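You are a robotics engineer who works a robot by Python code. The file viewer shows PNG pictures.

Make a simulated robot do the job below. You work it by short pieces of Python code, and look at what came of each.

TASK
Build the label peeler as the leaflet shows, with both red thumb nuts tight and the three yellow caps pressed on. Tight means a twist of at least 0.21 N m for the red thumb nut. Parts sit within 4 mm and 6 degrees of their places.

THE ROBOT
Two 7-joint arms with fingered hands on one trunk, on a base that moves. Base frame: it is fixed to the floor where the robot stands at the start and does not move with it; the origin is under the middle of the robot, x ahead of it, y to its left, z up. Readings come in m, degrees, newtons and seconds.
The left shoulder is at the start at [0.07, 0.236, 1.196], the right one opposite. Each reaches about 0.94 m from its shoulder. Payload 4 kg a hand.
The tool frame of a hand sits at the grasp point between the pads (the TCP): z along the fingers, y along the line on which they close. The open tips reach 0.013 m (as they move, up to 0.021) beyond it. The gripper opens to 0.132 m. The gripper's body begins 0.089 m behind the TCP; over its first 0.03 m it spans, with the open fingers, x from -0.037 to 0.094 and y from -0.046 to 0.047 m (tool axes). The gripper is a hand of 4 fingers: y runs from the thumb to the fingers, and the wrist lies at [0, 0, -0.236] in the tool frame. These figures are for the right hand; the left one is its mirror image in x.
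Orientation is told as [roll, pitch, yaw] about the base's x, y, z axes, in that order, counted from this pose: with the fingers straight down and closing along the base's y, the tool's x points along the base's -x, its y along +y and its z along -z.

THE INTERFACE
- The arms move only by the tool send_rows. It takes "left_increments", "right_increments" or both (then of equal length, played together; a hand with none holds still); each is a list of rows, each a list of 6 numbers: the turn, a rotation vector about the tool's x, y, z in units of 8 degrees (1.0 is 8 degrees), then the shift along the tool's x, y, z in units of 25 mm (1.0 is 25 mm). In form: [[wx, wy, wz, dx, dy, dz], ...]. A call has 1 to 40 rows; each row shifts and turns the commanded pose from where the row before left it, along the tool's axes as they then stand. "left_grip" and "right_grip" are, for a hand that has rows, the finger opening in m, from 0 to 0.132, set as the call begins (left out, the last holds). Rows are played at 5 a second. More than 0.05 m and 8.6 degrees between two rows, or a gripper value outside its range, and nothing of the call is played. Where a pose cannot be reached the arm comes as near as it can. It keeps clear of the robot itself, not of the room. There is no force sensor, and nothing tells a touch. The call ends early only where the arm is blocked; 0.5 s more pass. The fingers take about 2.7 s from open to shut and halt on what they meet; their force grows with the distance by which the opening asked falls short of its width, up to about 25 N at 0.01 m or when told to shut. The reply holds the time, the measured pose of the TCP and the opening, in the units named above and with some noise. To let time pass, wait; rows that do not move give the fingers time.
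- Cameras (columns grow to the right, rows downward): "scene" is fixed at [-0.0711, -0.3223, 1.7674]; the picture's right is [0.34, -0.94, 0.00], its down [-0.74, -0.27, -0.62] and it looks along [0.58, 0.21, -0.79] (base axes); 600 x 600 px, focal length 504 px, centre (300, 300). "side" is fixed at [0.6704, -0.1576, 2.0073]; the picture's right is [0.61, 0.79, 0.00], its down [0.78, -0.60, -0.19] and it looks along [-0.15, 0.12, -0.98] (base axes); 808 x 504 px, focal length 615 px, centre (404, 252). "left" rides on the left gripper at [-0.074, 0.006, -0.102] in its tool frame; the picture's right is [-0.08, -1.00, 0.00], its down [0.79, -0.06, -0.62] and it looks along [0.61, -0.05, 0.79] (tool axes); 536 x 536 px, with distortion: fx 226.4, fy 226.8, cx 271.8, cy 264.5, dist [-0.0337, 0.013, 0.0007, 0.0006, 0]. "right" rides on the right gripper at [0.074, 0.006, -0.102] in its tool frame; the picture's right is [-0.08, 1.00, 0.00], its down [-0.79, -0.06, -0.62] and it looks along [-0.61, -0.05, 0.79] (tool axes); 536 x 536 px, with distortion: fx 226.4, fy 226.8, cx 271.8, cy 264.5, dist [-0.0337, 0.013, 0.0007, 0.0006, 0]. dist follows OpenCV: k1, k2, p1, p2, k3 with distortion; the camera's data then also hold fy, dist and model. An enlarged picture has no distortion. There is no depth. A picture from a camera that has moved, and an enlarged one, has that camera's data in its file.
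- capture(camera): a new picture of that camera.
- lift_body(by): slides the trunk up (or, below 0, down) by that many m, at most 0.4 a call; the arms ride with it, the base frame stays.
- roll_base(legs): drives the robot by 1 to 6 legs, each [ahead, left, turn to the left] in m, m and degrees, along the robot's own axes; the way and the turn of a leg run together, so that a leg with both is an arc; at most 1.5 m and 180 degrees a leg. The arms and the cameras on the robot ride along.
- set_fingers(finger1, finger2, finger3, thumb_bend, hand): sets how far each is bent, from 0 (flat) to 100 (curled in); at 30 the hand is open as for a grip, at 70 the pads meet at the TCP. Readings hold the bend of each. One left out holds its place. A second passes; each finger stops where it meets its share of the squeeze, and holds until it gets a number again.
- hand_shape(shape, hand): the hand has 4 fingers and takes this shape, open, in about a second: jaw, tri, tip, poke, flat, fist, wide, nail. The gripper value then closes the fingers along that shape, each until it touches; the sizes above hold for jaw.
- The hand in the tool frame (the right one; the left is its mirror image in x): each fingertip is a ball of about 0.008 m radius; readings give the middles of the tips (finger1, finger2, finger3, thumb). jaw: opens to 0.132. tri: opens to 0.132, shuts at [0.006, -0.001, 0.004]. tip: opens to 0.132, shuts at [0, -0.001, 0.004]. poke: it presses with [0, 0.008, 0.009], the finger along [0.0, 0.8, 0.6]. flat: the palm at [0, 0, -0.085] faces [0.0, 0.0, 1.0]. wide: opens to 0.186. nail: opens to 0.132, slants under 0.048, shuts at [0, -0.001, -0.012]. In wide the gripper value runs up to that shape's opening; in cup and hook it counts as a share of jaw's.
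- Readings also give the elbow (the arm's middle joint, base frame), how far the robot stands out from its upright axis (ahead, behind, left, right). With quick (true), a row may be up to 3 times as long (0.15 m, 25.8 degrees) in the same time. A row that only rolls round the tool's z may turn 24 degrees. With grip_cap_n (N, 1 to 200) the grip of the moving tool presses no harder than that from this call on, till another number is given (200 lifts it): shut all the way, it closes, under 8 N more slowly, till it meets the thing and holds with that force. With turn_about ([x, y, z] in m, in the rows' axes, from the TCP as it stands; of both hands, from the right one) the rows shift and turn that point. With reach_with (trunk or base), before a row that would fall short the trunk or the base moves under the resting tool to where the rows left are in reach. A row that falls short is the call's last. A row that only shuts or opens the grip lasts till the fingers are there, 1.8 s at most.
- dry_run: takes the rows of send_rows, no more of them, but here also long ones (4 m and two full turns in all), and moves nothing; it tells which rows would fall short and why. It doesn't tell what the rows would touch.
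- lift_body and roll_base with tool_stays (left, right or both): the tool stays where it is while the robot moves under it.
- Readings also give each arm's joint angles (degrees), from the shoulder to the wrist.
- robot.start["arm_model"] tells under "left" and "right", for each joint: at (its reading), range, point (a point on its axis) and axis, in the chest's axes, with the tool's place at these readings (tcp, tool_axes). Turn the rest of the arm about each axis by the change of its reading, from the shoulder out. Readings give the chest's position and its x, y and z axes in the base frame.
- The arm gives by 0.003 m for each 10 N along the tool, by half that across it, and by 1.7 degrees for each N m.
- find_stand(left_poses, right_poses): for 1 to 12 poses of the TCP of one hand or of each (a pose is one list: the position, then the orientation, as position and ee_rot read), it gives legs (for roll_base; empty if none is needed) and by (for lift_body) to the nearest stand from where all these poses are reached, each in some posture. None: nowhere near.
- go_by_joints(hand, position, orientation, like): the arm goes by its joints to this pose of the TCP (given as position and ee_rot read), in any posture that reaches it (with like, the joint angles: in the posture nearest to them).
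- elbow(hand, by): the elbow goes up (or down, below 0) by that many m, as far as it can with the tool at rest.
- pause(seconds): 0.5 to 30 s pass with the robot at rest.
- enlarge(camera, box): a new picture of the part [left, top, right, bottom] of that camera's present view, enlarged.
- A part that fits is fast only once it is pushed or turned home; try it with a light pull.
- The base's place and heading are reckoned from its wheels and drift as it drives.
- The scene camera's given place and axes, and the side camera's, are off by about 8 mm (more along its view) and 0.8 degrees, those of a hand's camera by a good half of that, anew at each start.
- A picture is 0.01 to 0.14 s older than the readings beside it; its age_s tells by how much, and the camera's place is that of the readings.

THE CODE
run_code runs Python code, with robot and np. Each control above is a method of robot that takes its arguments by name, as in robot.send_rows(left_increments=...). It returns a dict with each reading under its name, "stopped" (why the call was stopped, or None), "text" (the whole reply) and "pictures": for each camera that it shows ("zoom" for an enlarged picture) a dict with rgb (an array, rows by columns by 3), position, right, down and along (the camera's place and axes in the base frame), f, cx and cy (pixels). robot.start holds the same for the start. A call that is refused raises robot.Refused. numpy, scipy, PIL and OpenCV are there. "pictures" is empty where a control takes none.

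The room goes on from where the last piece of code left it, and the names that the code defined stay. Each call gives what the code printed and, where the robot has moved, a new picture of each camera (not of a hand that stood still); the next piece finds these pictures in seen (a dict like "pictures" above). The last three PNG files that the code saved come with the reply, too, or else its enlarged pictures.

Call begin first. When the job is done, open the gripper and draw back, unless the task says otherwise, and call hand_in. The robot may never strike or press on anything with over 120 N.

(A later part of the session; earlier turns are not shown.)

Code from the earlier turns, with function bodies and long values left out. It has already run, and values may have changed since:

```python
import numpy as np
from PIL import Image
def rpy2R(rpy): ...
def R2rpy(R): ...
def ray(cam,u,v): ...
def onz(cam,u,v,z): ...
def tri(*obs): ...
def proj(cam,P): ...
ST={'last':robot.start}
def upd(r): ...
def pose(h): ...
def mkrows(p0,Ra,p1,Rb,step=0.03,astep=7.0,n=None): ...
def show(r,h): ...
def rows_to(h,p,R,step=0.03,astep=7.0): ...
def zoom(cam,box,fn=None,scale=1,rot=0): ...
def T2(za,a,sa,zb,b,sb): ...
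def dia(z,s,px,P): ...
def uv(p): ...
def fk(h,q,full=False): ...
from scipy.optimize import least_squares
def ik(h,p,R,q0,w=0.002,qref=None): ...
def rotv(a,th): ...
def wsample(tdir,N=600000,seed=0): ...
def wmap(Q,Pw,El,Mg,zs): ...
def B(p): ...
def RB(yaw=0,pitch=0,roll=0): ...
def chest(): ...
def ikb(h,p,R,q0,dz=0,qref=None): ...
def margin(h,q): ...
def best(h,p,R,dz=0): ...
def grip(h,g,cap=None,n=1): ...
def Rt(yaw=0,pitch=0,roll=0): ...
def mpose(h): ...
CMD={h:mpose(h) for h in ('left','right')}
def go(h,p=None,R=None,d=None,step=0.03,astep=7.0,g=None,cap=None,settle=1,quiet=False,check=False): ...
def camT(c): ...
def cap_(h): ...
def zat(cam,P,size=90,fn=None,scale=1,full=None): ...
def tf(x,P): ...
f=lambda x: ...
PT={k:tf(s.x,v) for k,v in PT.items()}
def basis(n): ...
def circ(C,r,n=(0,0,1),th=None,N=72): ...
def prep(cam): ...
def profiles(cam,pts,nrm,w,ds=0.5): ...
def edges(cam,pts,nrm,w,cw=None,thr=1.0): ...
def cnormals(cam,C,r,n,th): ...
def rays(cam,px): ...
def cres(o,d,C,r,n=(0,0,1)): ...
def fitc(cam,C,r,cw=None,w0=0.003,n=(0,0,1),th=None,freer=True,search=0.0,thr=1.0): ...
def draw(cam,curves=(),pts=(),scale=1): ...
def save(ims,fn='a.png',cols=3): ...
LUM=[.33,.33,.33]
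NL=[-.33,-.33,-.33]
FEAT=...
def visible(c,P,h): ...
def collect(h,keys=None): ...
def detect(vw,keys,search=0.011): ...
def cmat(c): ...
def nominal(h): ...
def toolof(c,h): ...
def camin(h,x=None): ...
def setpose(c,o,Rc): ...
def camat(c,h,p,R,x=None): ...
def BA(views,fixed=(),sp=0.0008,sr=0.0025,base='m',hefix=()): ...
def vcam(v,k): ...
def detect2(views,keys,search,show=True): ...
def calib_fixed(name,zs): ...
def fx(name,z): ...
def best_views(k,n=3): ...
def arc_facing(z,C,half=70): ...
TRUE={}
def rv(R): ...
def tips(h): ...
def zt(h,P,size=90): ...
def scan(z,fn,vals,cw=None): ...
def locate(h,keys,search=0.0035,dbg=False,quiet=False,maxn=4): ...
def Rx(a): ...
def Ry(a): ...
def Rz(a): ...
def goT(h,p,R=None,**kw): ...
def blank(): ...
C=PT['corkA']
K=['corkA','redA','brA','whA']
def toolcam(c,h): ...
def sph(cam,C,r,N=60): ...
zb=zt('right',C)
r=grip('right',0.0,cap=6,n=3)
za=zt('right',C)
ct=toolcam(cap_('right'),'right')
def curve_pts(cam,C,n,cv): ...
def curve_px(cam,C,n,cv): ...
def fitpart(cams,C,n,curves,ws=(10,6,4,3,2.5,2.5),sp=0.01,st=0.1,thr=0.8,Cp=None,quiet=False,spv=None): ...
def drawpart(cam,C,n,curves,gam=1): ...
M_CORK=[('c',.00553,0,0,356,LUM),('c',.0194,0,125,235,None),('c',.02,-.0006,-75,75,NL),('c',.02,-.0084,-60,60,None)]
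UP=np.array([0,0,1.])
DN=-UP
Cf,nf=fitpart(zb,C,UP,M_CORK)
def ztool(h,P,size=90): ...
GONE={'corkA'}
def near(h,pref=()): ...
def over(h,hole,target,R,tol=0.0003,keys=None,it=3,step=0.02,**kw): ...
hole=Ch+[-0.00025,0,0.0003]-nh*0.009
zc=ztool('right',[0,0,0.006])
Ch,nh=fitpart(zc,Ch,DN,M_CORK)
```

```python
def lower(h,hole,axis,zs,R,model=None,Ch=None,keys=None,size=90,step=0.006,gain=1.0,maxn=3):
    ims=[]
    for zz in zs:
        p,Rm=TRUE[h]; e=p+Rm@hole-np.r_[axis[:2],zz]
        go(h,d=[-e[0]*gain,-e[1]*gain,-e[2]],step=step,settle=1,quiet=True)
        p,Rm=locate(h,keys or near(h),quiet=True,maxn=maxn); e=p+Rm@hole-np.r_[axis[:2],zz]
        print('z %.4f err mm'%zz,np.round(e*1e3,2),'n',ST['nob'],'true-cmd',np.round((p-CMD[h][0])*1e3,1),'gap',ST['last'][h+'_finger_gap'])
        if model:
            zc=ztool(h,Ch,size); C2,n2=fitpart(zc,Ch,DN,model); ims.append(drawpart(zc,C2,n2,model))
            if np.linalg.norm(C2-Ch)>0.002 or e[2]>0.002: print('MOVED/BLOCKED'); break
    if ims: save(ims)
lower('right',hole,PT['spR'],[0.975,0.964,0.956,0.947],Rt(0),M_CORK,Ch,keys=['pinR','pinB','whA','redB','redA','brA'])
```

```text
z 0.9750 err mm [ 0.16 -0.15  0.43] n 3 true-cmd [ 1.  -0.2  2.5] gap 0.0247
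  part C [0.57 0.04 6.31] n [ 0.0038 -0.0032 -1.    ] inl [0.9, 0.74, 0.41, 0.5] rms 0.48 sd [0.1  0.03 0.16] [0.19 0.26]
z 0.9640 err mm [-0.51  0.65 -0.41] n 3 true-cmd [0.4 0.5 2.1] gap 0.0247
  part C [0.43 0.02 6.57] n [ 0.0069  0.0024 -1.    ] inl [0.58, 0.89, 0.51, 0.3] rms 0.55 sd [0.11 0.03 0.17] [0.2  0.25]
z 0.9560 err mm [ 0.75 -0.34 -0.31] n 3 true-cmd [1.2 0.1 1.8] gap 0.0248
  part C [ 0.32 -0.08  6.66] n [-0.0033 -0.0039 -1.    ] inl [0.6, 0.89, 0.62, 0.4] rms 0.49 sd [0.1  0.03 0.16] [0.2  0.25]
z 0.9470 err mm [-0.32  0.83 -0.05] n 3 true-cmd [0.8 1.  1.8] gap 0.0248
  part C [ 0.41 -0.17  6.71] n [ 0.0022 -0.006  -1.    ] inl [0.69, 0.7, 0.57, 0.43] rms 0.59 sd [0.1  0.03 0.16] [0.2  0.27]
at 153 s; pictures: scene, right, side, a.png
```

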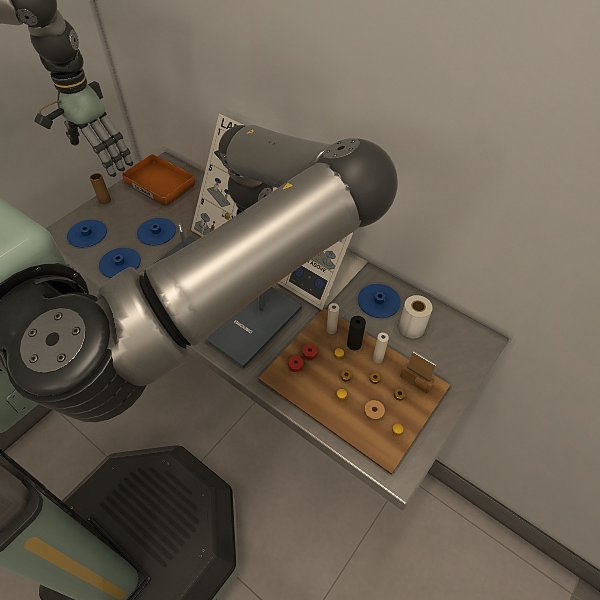

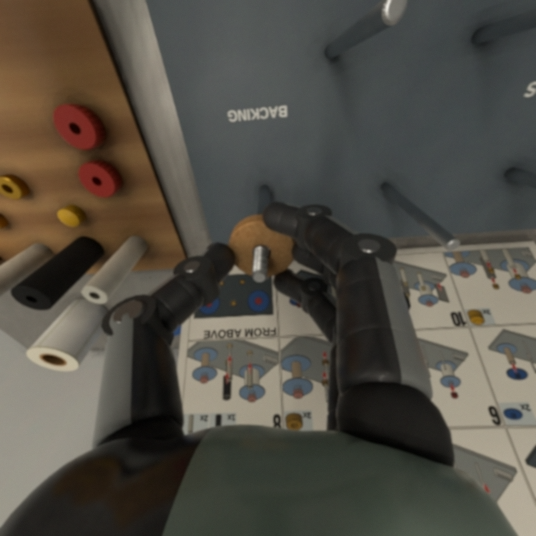

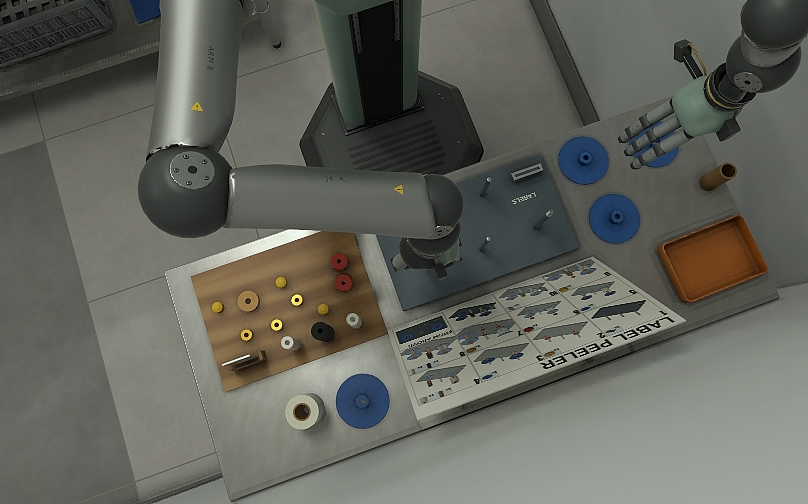

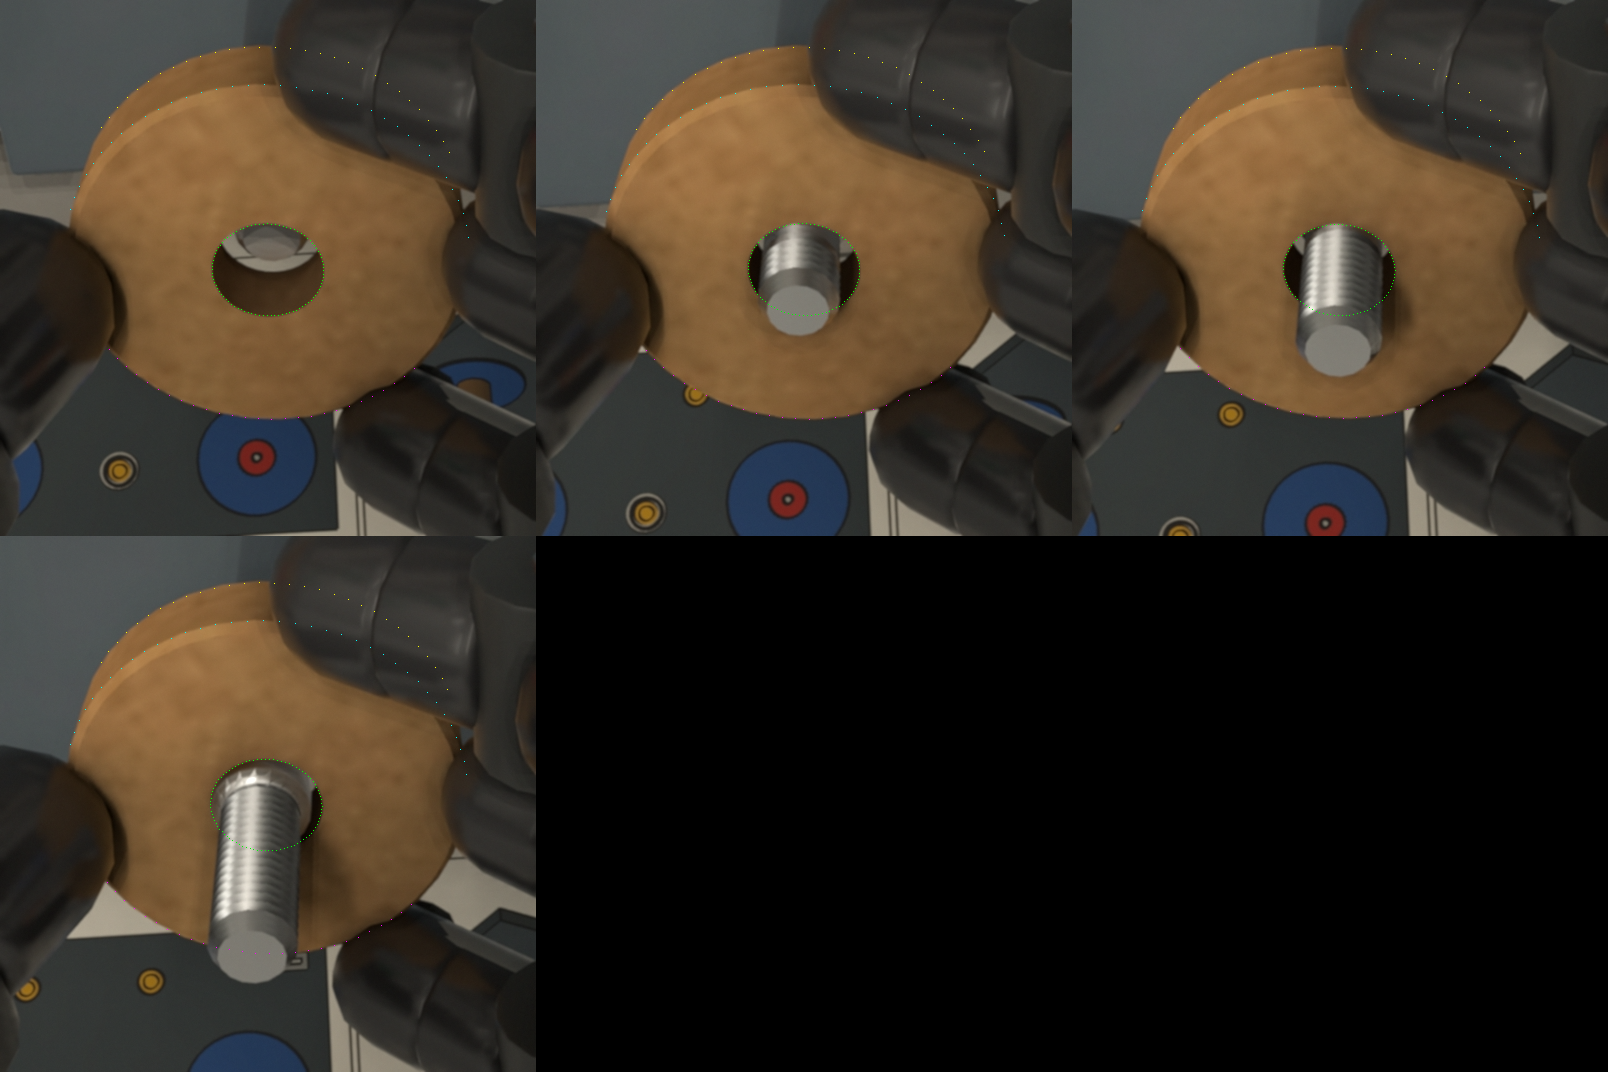

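```python
lower('right',hole,PT['spR'],[0.925,0.905,0.886],Rt(0),M_CORK,Ch,keys=['spR','whA','redB','redA','brA','pinB'],gain=0.5,step=0.008)
Image.open('a.png').save('b.png')
r=grip('right',0.054,cap=6); print(r['right_finger_gap'])
go('right',d=[0,0,0.14],step=0.025,settle=2); locate('right',near('right'))
Ck=np.r_[PT['spR'][:2],0.8585]; z=zt('right',Ck); C2,n2=fitpart(z,Ck,UP,M_CORK); save([drawpart(z,C2,n2,M_CORK)])
```

```text
z 0.9250 err mm [0.81 0.7  0.1 ] n 3 true-cmd [1.8 1.3 1.9] gap 0.0248
  part C [ 0.6  -0.41  6.89] n [-0.0279 -0.0169 -0.9995] inl [0.54, 0.67, 0.43, 0.4] rms 0.60 sd [0.11 0.03 0.17] [0.19 0.25]
z 0.9050 err mm [ 0.67 -0.7  -0.4 ] n 3 true-cmd [2.1 0.2 1.5] gap 0.0137
  part C [-2.21 -0.07 11.12] n [ 0.1068  0.0627 -0.9923] inl [0.09, 0.19, 0.05, 0.23] rms 0.63 sd [0.17 0.05 0.31] [0.51 0.58]
MOVED/BLOCKED
0.0532
right t159.0 cmd [0.5236 0.1408 1.0588] err mm [ 1.1 -0.5  1.7] deg [0.3 0.  0.1] gap 0.0534 q [116, 24, -113, 110, -71, 18, 84]
  loc ['spR', 'pinR', 'pinB', 'pinL'] true [0.5251 0.1421 1.0602] true-cmd [1.47 1.24 1.37] [0.2  0.03 0.11] true-read [0.  1.3 0. ] res 0.4
  part C [525.48 141.43 857.49] n [-0.1708  0.0342  0.9847] inl [0.53, 0.59, 0.92, 0.7] rms 0.61 sd [1.02 0.15 4.11] [0.56 0.96]
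at 159 s; pictures: scene, right, side, b.png, a.png
```

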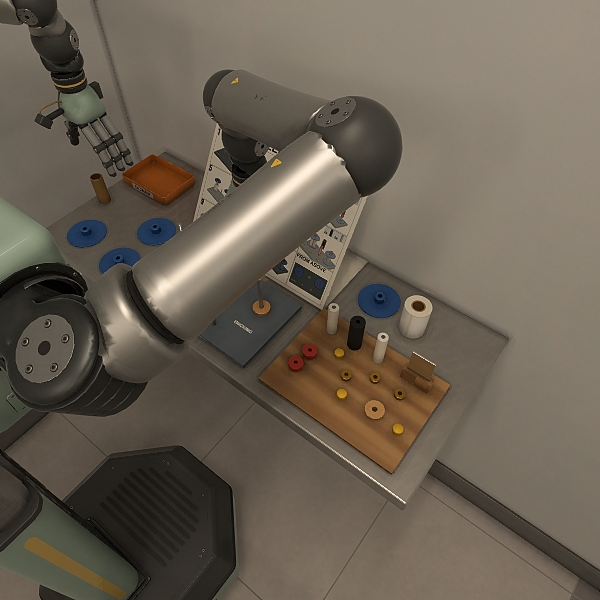

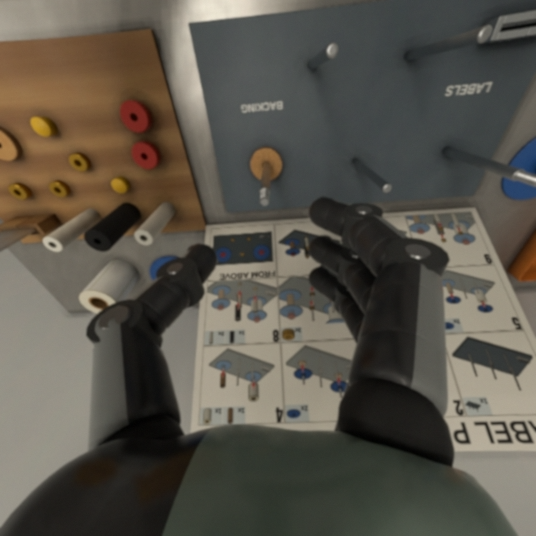

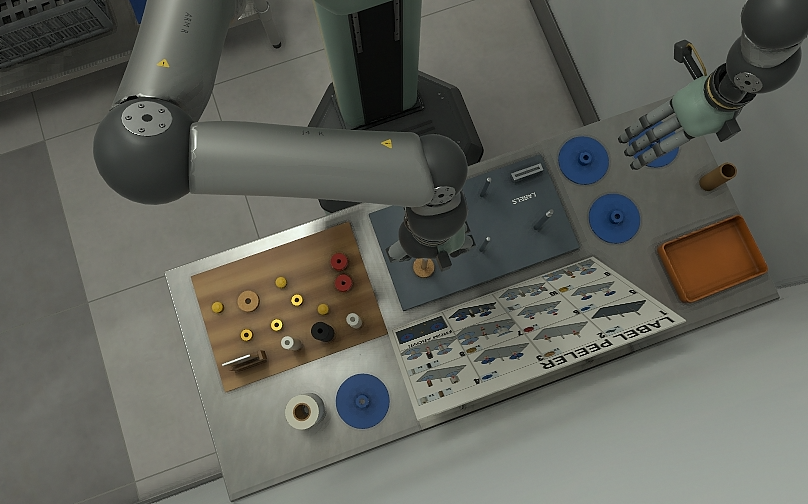

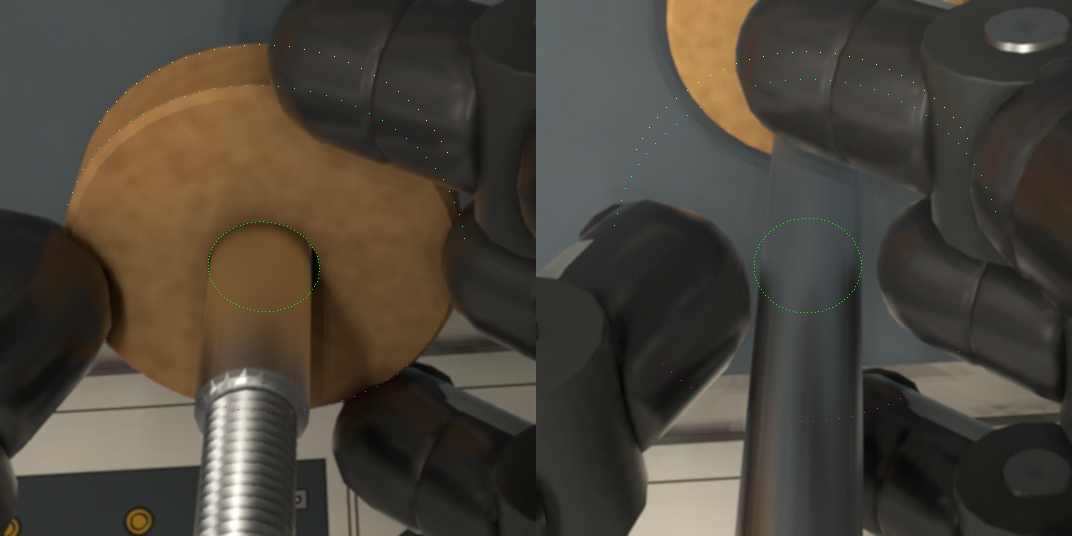

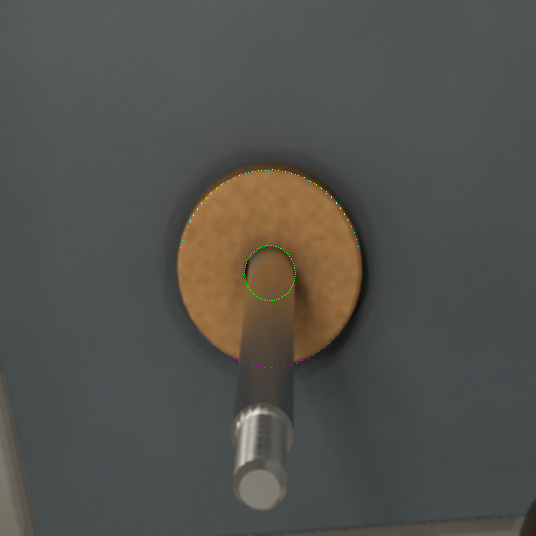

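```python
def zfix(name,P,size=100):
    c=fx(name,robot.capture(camera=name)['pictures'][name]); u,v=proj(c,P); H,W=c['rgb'].shape[:2]
    sx=size*W/600; sy=sx*H/W; x0=np.clip(u-sx/2,0,W-sx); y0=np.clip(v-sy/2,0,H-sy)
    return fx(name,zoom(name,[x0,y0,x0+sx,y0+sy]))
def servo(h,p,R,keys=None,tol=0.0004,it=3,gain=0.7,step=0.02,ztol=0.0006):
    goT(h,p,R,settle=2,quiet=True,step=step)
    for i in range(it):
        e=locate(h,keys or near(h),quiet=True,maxn=3)[0]-p
        if (np.linalg.norm(e[:2])<tol and abs(e[2])<ztol) or i==it-1: break
        go(h,d=-e*gain,settle=2,quiet=True)
    print('  servo err mm',np.round(e*1e3,2),'n',ST['nob'],'tries',i+1,'true-cmd',np.round((TRUE[h][0]-CMD[h][0])*1e3,1),np.round(rv(TRUE[h][1]@R.T),2)); return e
C=PT['corkB']
go('right',[0.48,-0.02,1.04],Rt(50),check=True,quiet=True)
go('right',[C[0],C[1],0.99],Rt(90),check=True,g=0.052)
go('right',[C[0],C[1],0.885],Rt(90),check=True,settle=2)
K=['corkB','brB','brC','brA','redA']
locate('right',K,maxn=3)
servo('right',np.r_[C[:2],0.861],Rt(90),K)
za,zb_=zfix('side',Ck),zfix('scene',Ck)
C2,n2=fitpart([za,zb_],Ck,UP,M_CORK[1:3],ws=(5,3,2.5,2.5)); save([drawpart(za,C2,n2,M_CORK)[:,150:650],drawpart(zb_,C2,n2,M_CORK)])
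```

```text
right t163.4 cmd [ 0.469  -0.1904  0.99  ] err mm [1.5 1.4 2.2] deg [ 0.1 -0.  -0.1] gap 0.0519 q [127, 71, -137, 114, -75, 6, -52]
right t164.8 cmd [ 0.469  -0.1904  0.885 ] err mm [2.5 0.7 0.7] deg [ 0.1 -0.  -0.1] gap 0.0518 q [100, 71, -124, 107, -65, -4, -56]
  loc ['corkB', 'brC', 'brA'] true [ 0.4724 -0.1886  0.8854] true-cmd [3.35 1.83 0.43] [0.12 0.04 0.03] true-read [ 0.6  0.5 -0.3] res 1.2
  servo err mm [-0.14  0.    0.4 ] n 3 tries 2 true-cmd [3.1 1.9 1.3] [ 0.12 -0.06 -0.01]
  part C [524.86 141.56 859.55] n [ 0.0026 -0.0122  0.9999] inl [0.7, 1.0, 0.89, 1.0] rms 0.37 sd [0.06 0.07 0.14] [0.5  0.33]
at 166 s; pictures: scene, right, side, a.png
```

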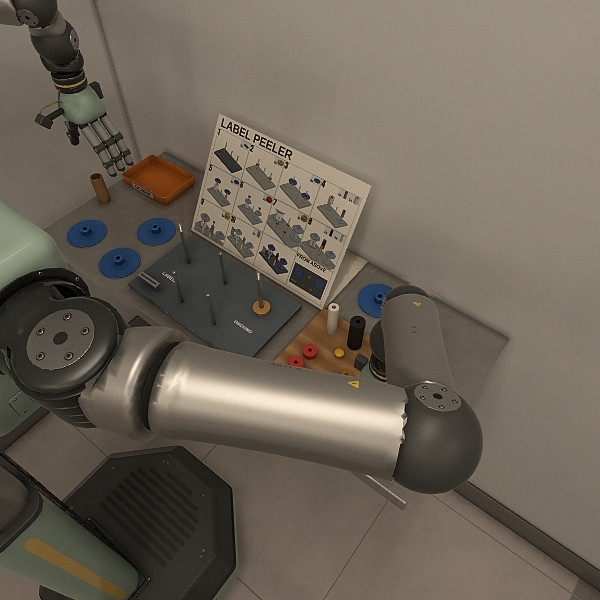

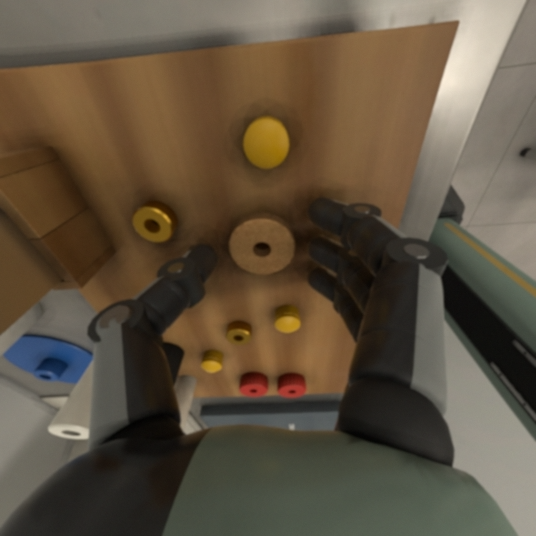

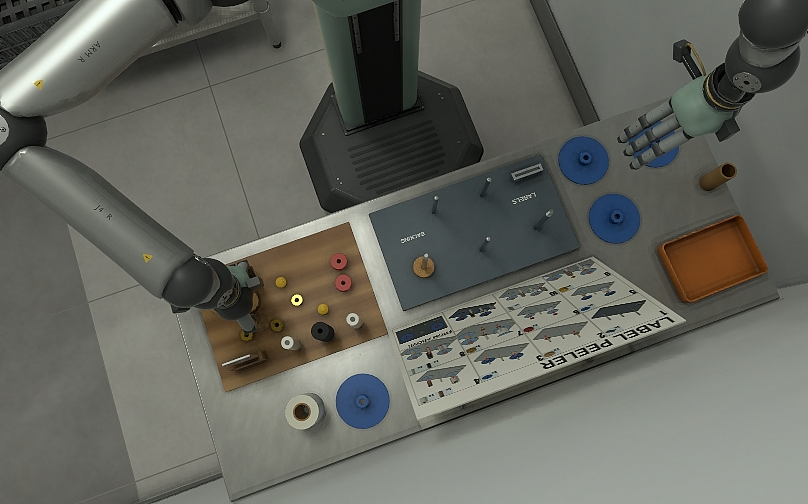

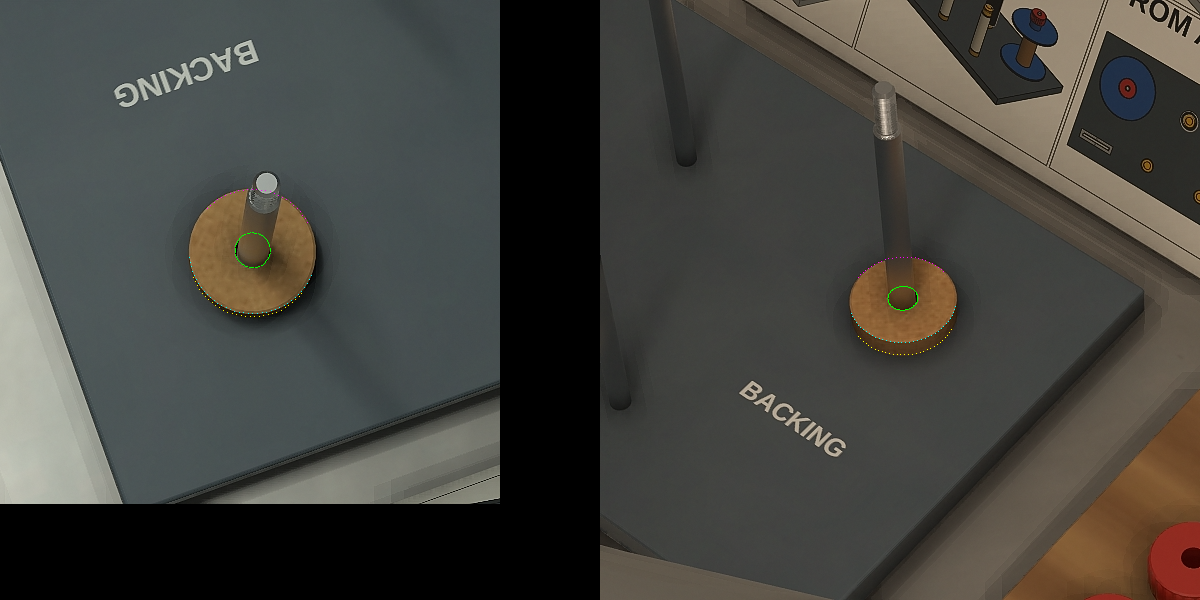

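```python
Rg=Rt(90)@Rx(-0.8)
goT('right',np.r_[C[:2],0.8564],Rg,settle=2,quiet=True); locate('right',K,maxn=3)
r=grip('right',0.0,cap=6); print(r['right_finger_gap'],tips('right'))
GONE.add('corkB')
go('right',d=[0,0,0.016],step=0.008,settle=0,quiet=True)
zc=ztool('right',[0,0,0.006]); Ch,nh=fitpart(zc,np.array([0,0,0.0055]),DN,M_CORK); im1=drawpart(zc,Ch,nh,M_CORK)
go('right',d=[0,0.03,0.15],step=0.03,settle=0,quiet=True)
go('right',[PT['spL'][0],PT['spL'][1],1.03],Rt(0),check=True,settle=2,step=0.035)
locate('right',near('right'))
zc=ztool('right',[0,0,0.006]); Ch,nh=fitpart(zc,Ch,DN,M_CORK); save([im1,drawpart(zc,Ch,nh,M_CORK)])
```

```text
loc ['corkB', 'brC', 'brA'] true [ 0.4699 -0.1897  0.8575] true-cmd [3.93 2.57 2.39] [ 0.15 -0.33 -0.06] true-read [ 0.   0.2 -0.2] res 1.2
0.0404 [[ 0.0232  0.0267  0.0051]
 [ 0.0007  0.0276  0.0047]
 [-0.0229  0.0268  0.0057]
 [-0.0004 -0.032   0.0041]]
  part C [-1.69 -0.78  8.13] n [ 0.0416 -0.1668 -0.9851] inl [0.03, 0.15, 0.14, 0.3] rms 0.75 sd [0.17 0.06 0.29] [0.37 0.44]
right t176.9 cmd [0.5282 0.3716 1.03  ] err mm [1.6 0.7 2.1] deg [0.3 0.2 0.2] gap 0.0 q [107, -12, -108, 77, -72, 21, 89]
  loc ['pinB', 'pinL', 'discB', 'discA'] true [0.5297 0.3725 1.0324] true-cmd [1.5  0.91 2.36] [0.28 0.07 0.22] true-read [-0.1 -0.1  0.7] res 0.8
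  part C [-3.37 -1.41 11.5 ] n [ 0.0891 -0.056  -0.9944] inl [0.1, 0.26, 0.0, 0.13] rms 0.79 sd [0.2  0.06 0.32] [0.48 0.7 ]
at 177 s; pictures: scene, right, side, a.png
```

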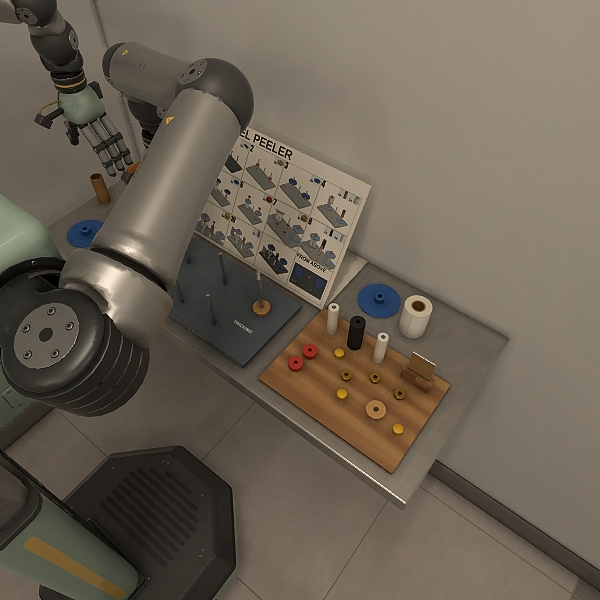

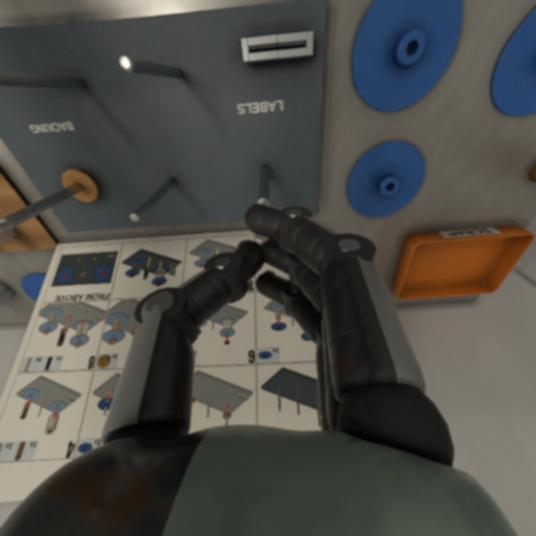

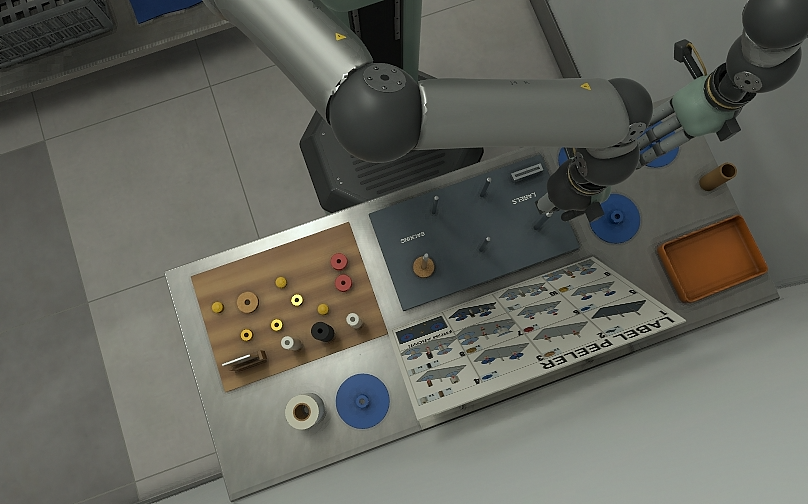

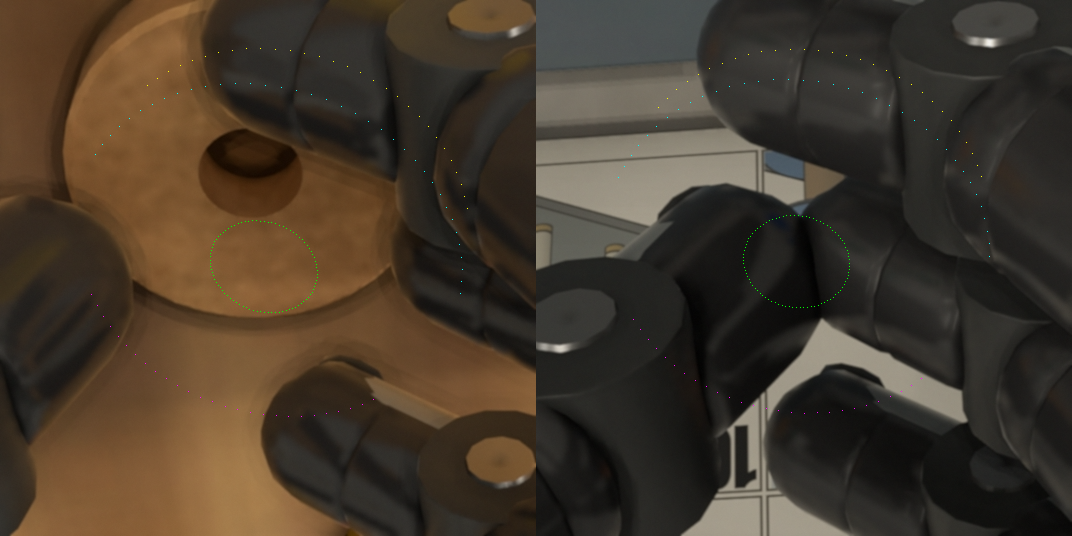

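```python
def close(h,cap,g=0.0,maxit=6):
    prev=None
    for i in range(maxit):
        r=grip(h,g,cap=cap,n=1 if i==0 else 3); T=tips(h)
        if prev is not None and np.abs(T-prev)[:,1].max()<0.0013: break
        prev=T
    print('  closed after',i+1,'gap',r[h+'_finger_gap'],T.round(4).tolist()); return r
def remeasure(h,k,keys,search=0.006):
    locate(h,keys,maxn=3); z=zt(h,PT[k]); F=fitc(z,PT[k],FEAT[k][0],FEAT[k][1],search=search)
    print('  ',k,F['C'],'moved',np.round((F['C']-PT[k])*1e3,1),F['frac'],F['r']); 
    if F['frac']>0.8: PT[k]=F['C']
go('right',[0.48,-0.02,1.04],Rt(50),check=True,quiet=True,g=0.052,settle=0)
go('right',[C[0],C[1],0.99],Rt(90),check=True,quiet=True,settle=0)
go('right',[C[0],C[1],0.885],Rt(90),check=True,settle=2)
remeasure('right','corkB',['brB','brC','brA','redA']); C=PT['corkB']
servo('right',np.r_[C[:2],0.861],Rt(90),K)
goT('right',np.r_[C[:2],0.8572],Rt(90),settle=2,quiet=True); locate('right',K,maxn=3)
close('right',6)
go('right',d=[0,0,0.016],step=0.008,settle=0,quiet=True)
zc=ztool('right',[0,0,0.006]); Ch,nh=fitpart(zc,np.array([0,0,0.0058]),DN,M_CORK); save([drawpart(zc,Ch,nh,M_CORK)])
```

```text
right t184.6 cmd [ 0.469  -0.1904  0.885 ] err mm [4.7 2.2 0.4] deg [ 0.  -0.1  0.1] gap 0.0507 q [102, 70, -127, 107, -64, -4, -56]
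  loc ['brC', 'brA', 'redA'] true [ 0.4735 -0.1872  0.8859] true-cmd [4.47 3.21 0.94] [-0.03 -0.06  0.1 ] true-read [0.1 0.3 0.4] res 0.6
   corkB [ 0.4706 -0.1921  0.8514] moved [ 1.5 -1.7  0. ] 1.0 0.005545274753606328
  servo err mm [-0.31 -0.53  0.73] n 3 tries 3 true-cmd [3.6 1.5 1.6] [-0.01 -0.08  0.12]
  loc ['corkB', 'brC', 'brA'] true [ 0.4699 -0.1914  0.8578] true-cmd [2.85 2.19 2.22] [-0.04 -0.06  0.09] true-read [0.4 0.4 0.3] res 0.3
  closed after 3 gap 0.0242 [[0.0231, 0.0122, 0.0045], [-0.0003, 0.0247, 0.0054], [-0.0231, 0.0101, 0.0047], [0.0006, -0.0253, 0.0032]]
  part C [1.35 0.42 5.94] n [-0.0259 -0.0024 -0.9997] inl [1.0, 0.41, 0.46, 0.4] rms 0.54 sd [0.1  0.02 0.16] [0.22 0.31]
at 192 s; pictures: scene, right, side, a.png
```

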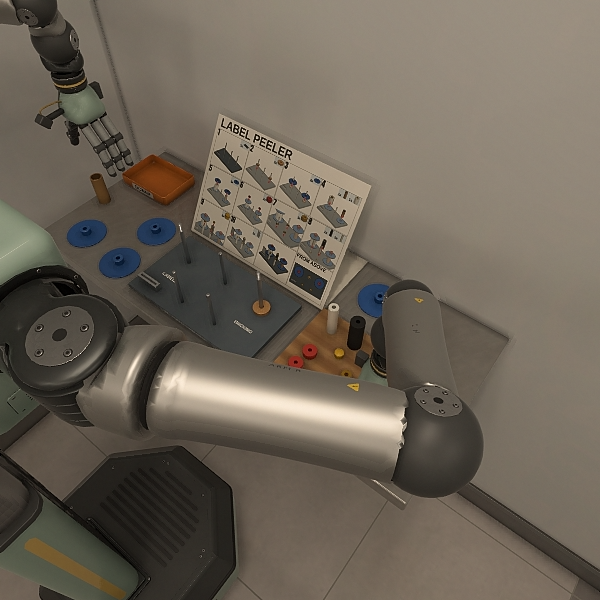

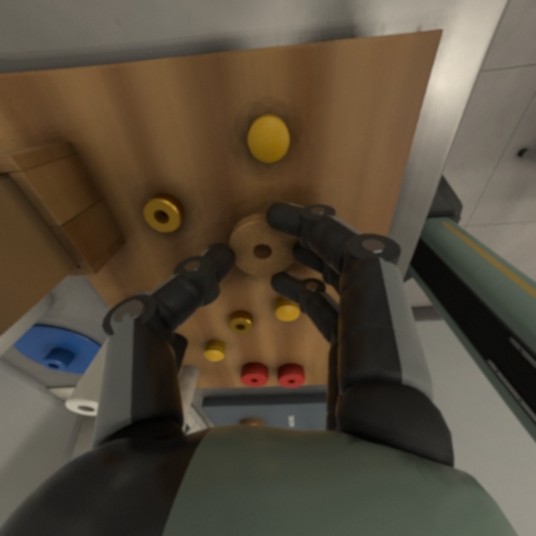

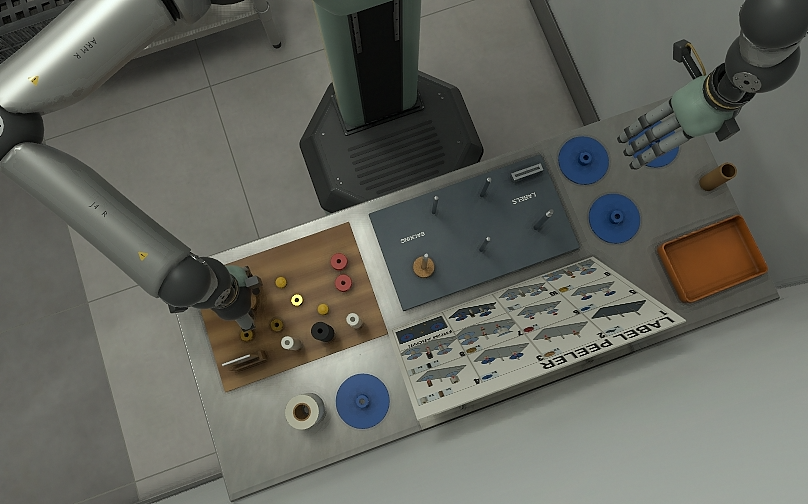

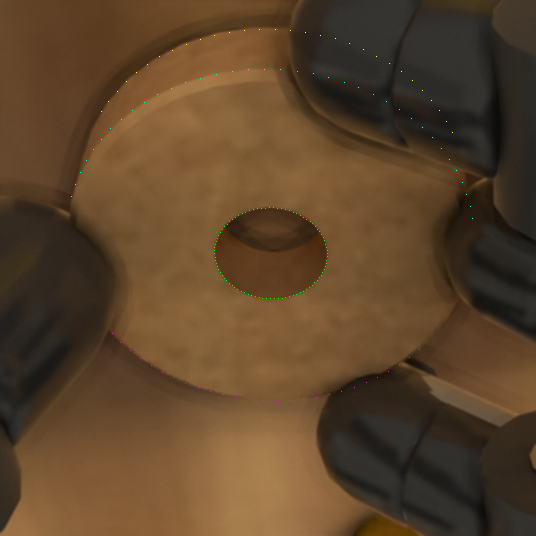

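```python
go('right',d=[0,0.03,0.15],step=0.03,settle=0,quiet=True)
go('right',[PT['spL'][0],PT['spL'][1],1.015],Rt(0),check=True,settle=2,step=0.035)
KL=['pinL','pinB','discA','discB']
locate('right',KL)
zc=ztool('right',[0,0,0.006]); Ch,nh=fitpart(zc,Ch,DN,M_CORK); save([drawpart(zc,Ch,nh,M_CORK)],'b.png')
assert ST['last']['right_finger_gap']>0.02
hole=Ch+[-0.00025,0,0.0003]-nh*0.009
over('right',hole,PT['spL']+[0,0,0.003],Rt(0),keys=KL,tol=0.0006,it=2)
lower('right',hole,PT['spL'],[0.972,0.958,0.945],Rt(0),M_CORK,Ch,keys=KL,gain=0.6)
```

```text
right t198.4 cmd [0.5282 0.3716 1.015 ] err mm [ 0.1 -1.2  3.3] deg [0.1 0.  0.4] gap 0.0 q [107, -12, -108, 77, -72, 20, 89]
  loc ['pinL', 'pinB', 'discA', 'discB'] true [0.5282 0.3705 1.0178] true-cmd [ 0.   -1.1   2.77] [0.16 0.01 0.48] true-read [-0.7 -0.4  0.3] res 0.8
  part C [-0.44  0.78  8.46] n [ 0.0157 -0.048  -0.9987] inl [0.06, 0.15, 0.11, 0.3] rms 0.60 sd [0.17 0.07 0.3 ] [0.37 0.53]
Traceback (most recent call last):
  File "code40", line 7, in <module>
    assert ST['last']['right_finger_gap']>0.02
           ^^^^^^^^^^^^^^^^^^^^^^^^^^^^^^^^^^^
AssertionError
at 198 s; pictures: scene, right, side, b.png
```

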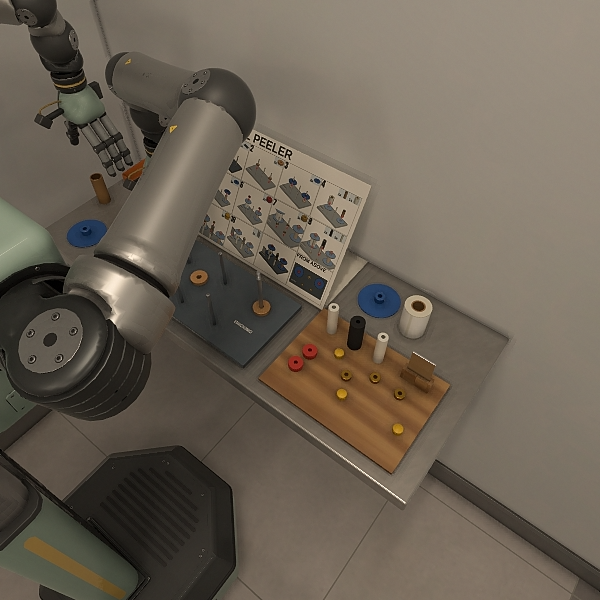

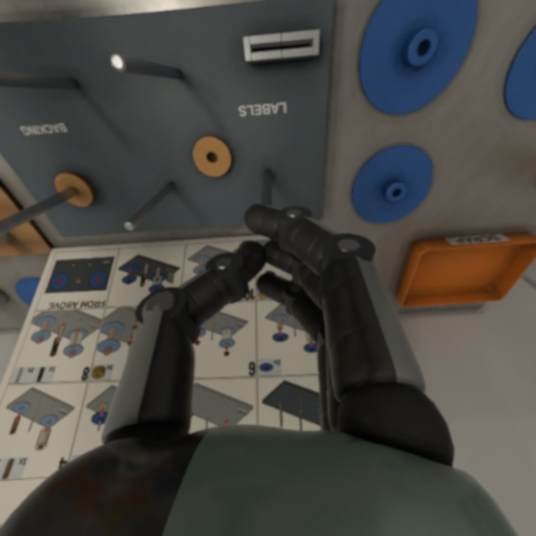

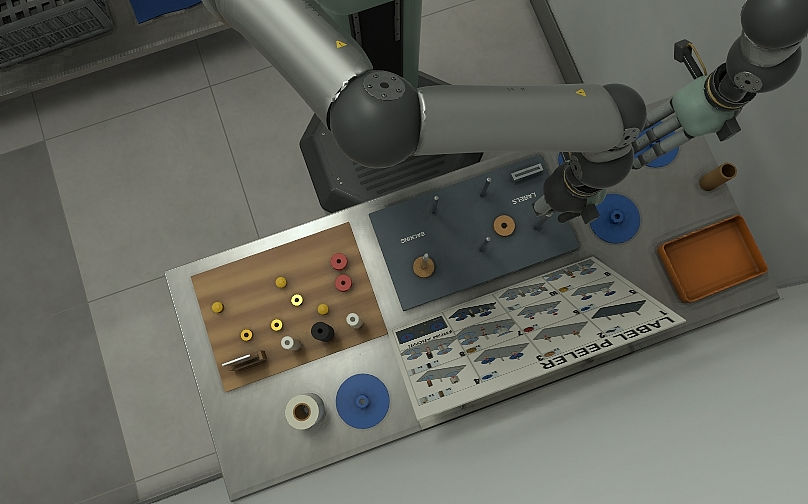

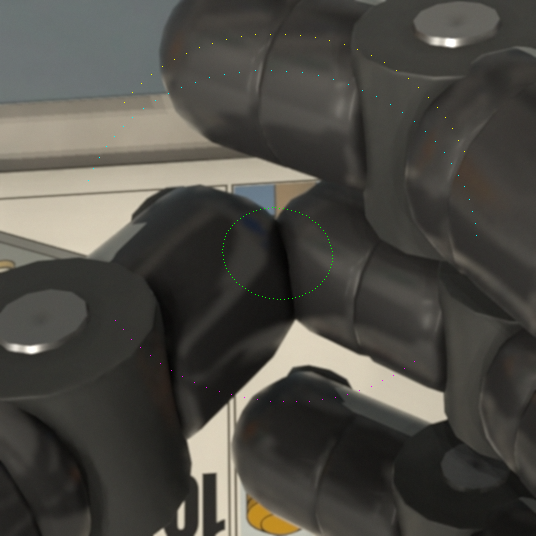

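```python
go('right',[0.48,0.15,1.12],Rt(60),check=True,g=0.05,quiet=True)
Rh=Rx(90)@Rt(90)
go('right',[0.50,0.08,1.16],Rh,check=True,settle=2)
ims=[]
for sh,g in (('tip',0.04),('tip',0.022),('nail',0.048),('nail',0.04),('nail',0.03),('nail',0.022)):
    upd(robot.hand_shape(shape=sh,hand='right')); grip('right',g,cap=10); grip('right',g,n=4)
    p,R=mpose('right'); T=tips('right'); print(sh,g,ST['last']['right_finger_gap'],T[[1,3]].tolist())
    z=zfix('side',p+R@[0,0,-0.02],75); z['rgb']=np.clip(255*(z['rgb']/255.)**0.65,0,255).astype(np.uint8)
    ims.append(draw(z,[sph(z,p+R@T[1],0.008),sph(z,p+R@T[3],0.0095)]))
save(ims,cols=2)
```

```text
right t205.5 cmd [0.5  0.08 1.16] err mm [ 3.3 -0.2  2.3] deg [ 0.2 -0.2  0.4] gap 0.0484 q [89, 76, -114, 111, 10, 56, -17]
tip 0.04 0.04 [[0.0, 0.0278, 0.0049], [0.0008, -0.0289, 0.0039]]
tip 0.022 0.022 [[0.0001, 0.0191, 0.0053], [-0.0002, -0.0212, 0.0038]]
nail 0.048 0.0483 [[-0.0003, 0.0319, -0.0112], [0.0, -0.0335, -0.0114]]
nail 0.04 0.0386 [[0.0008, 0.0286, -0.0103], [-0.0001, -0.0302, -0.0115]]
nail 0.03 0.0297 [[-0.0003, 0.0225, -0.011], [0.0004, -0.025, -0.0118]]
nail 0.022 0.022 [[0.0008, 0.019, -0.011], [0.0002, -0.0216, -0.0125]]
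at 235 s; pictures: scene, right, side, a.png
```

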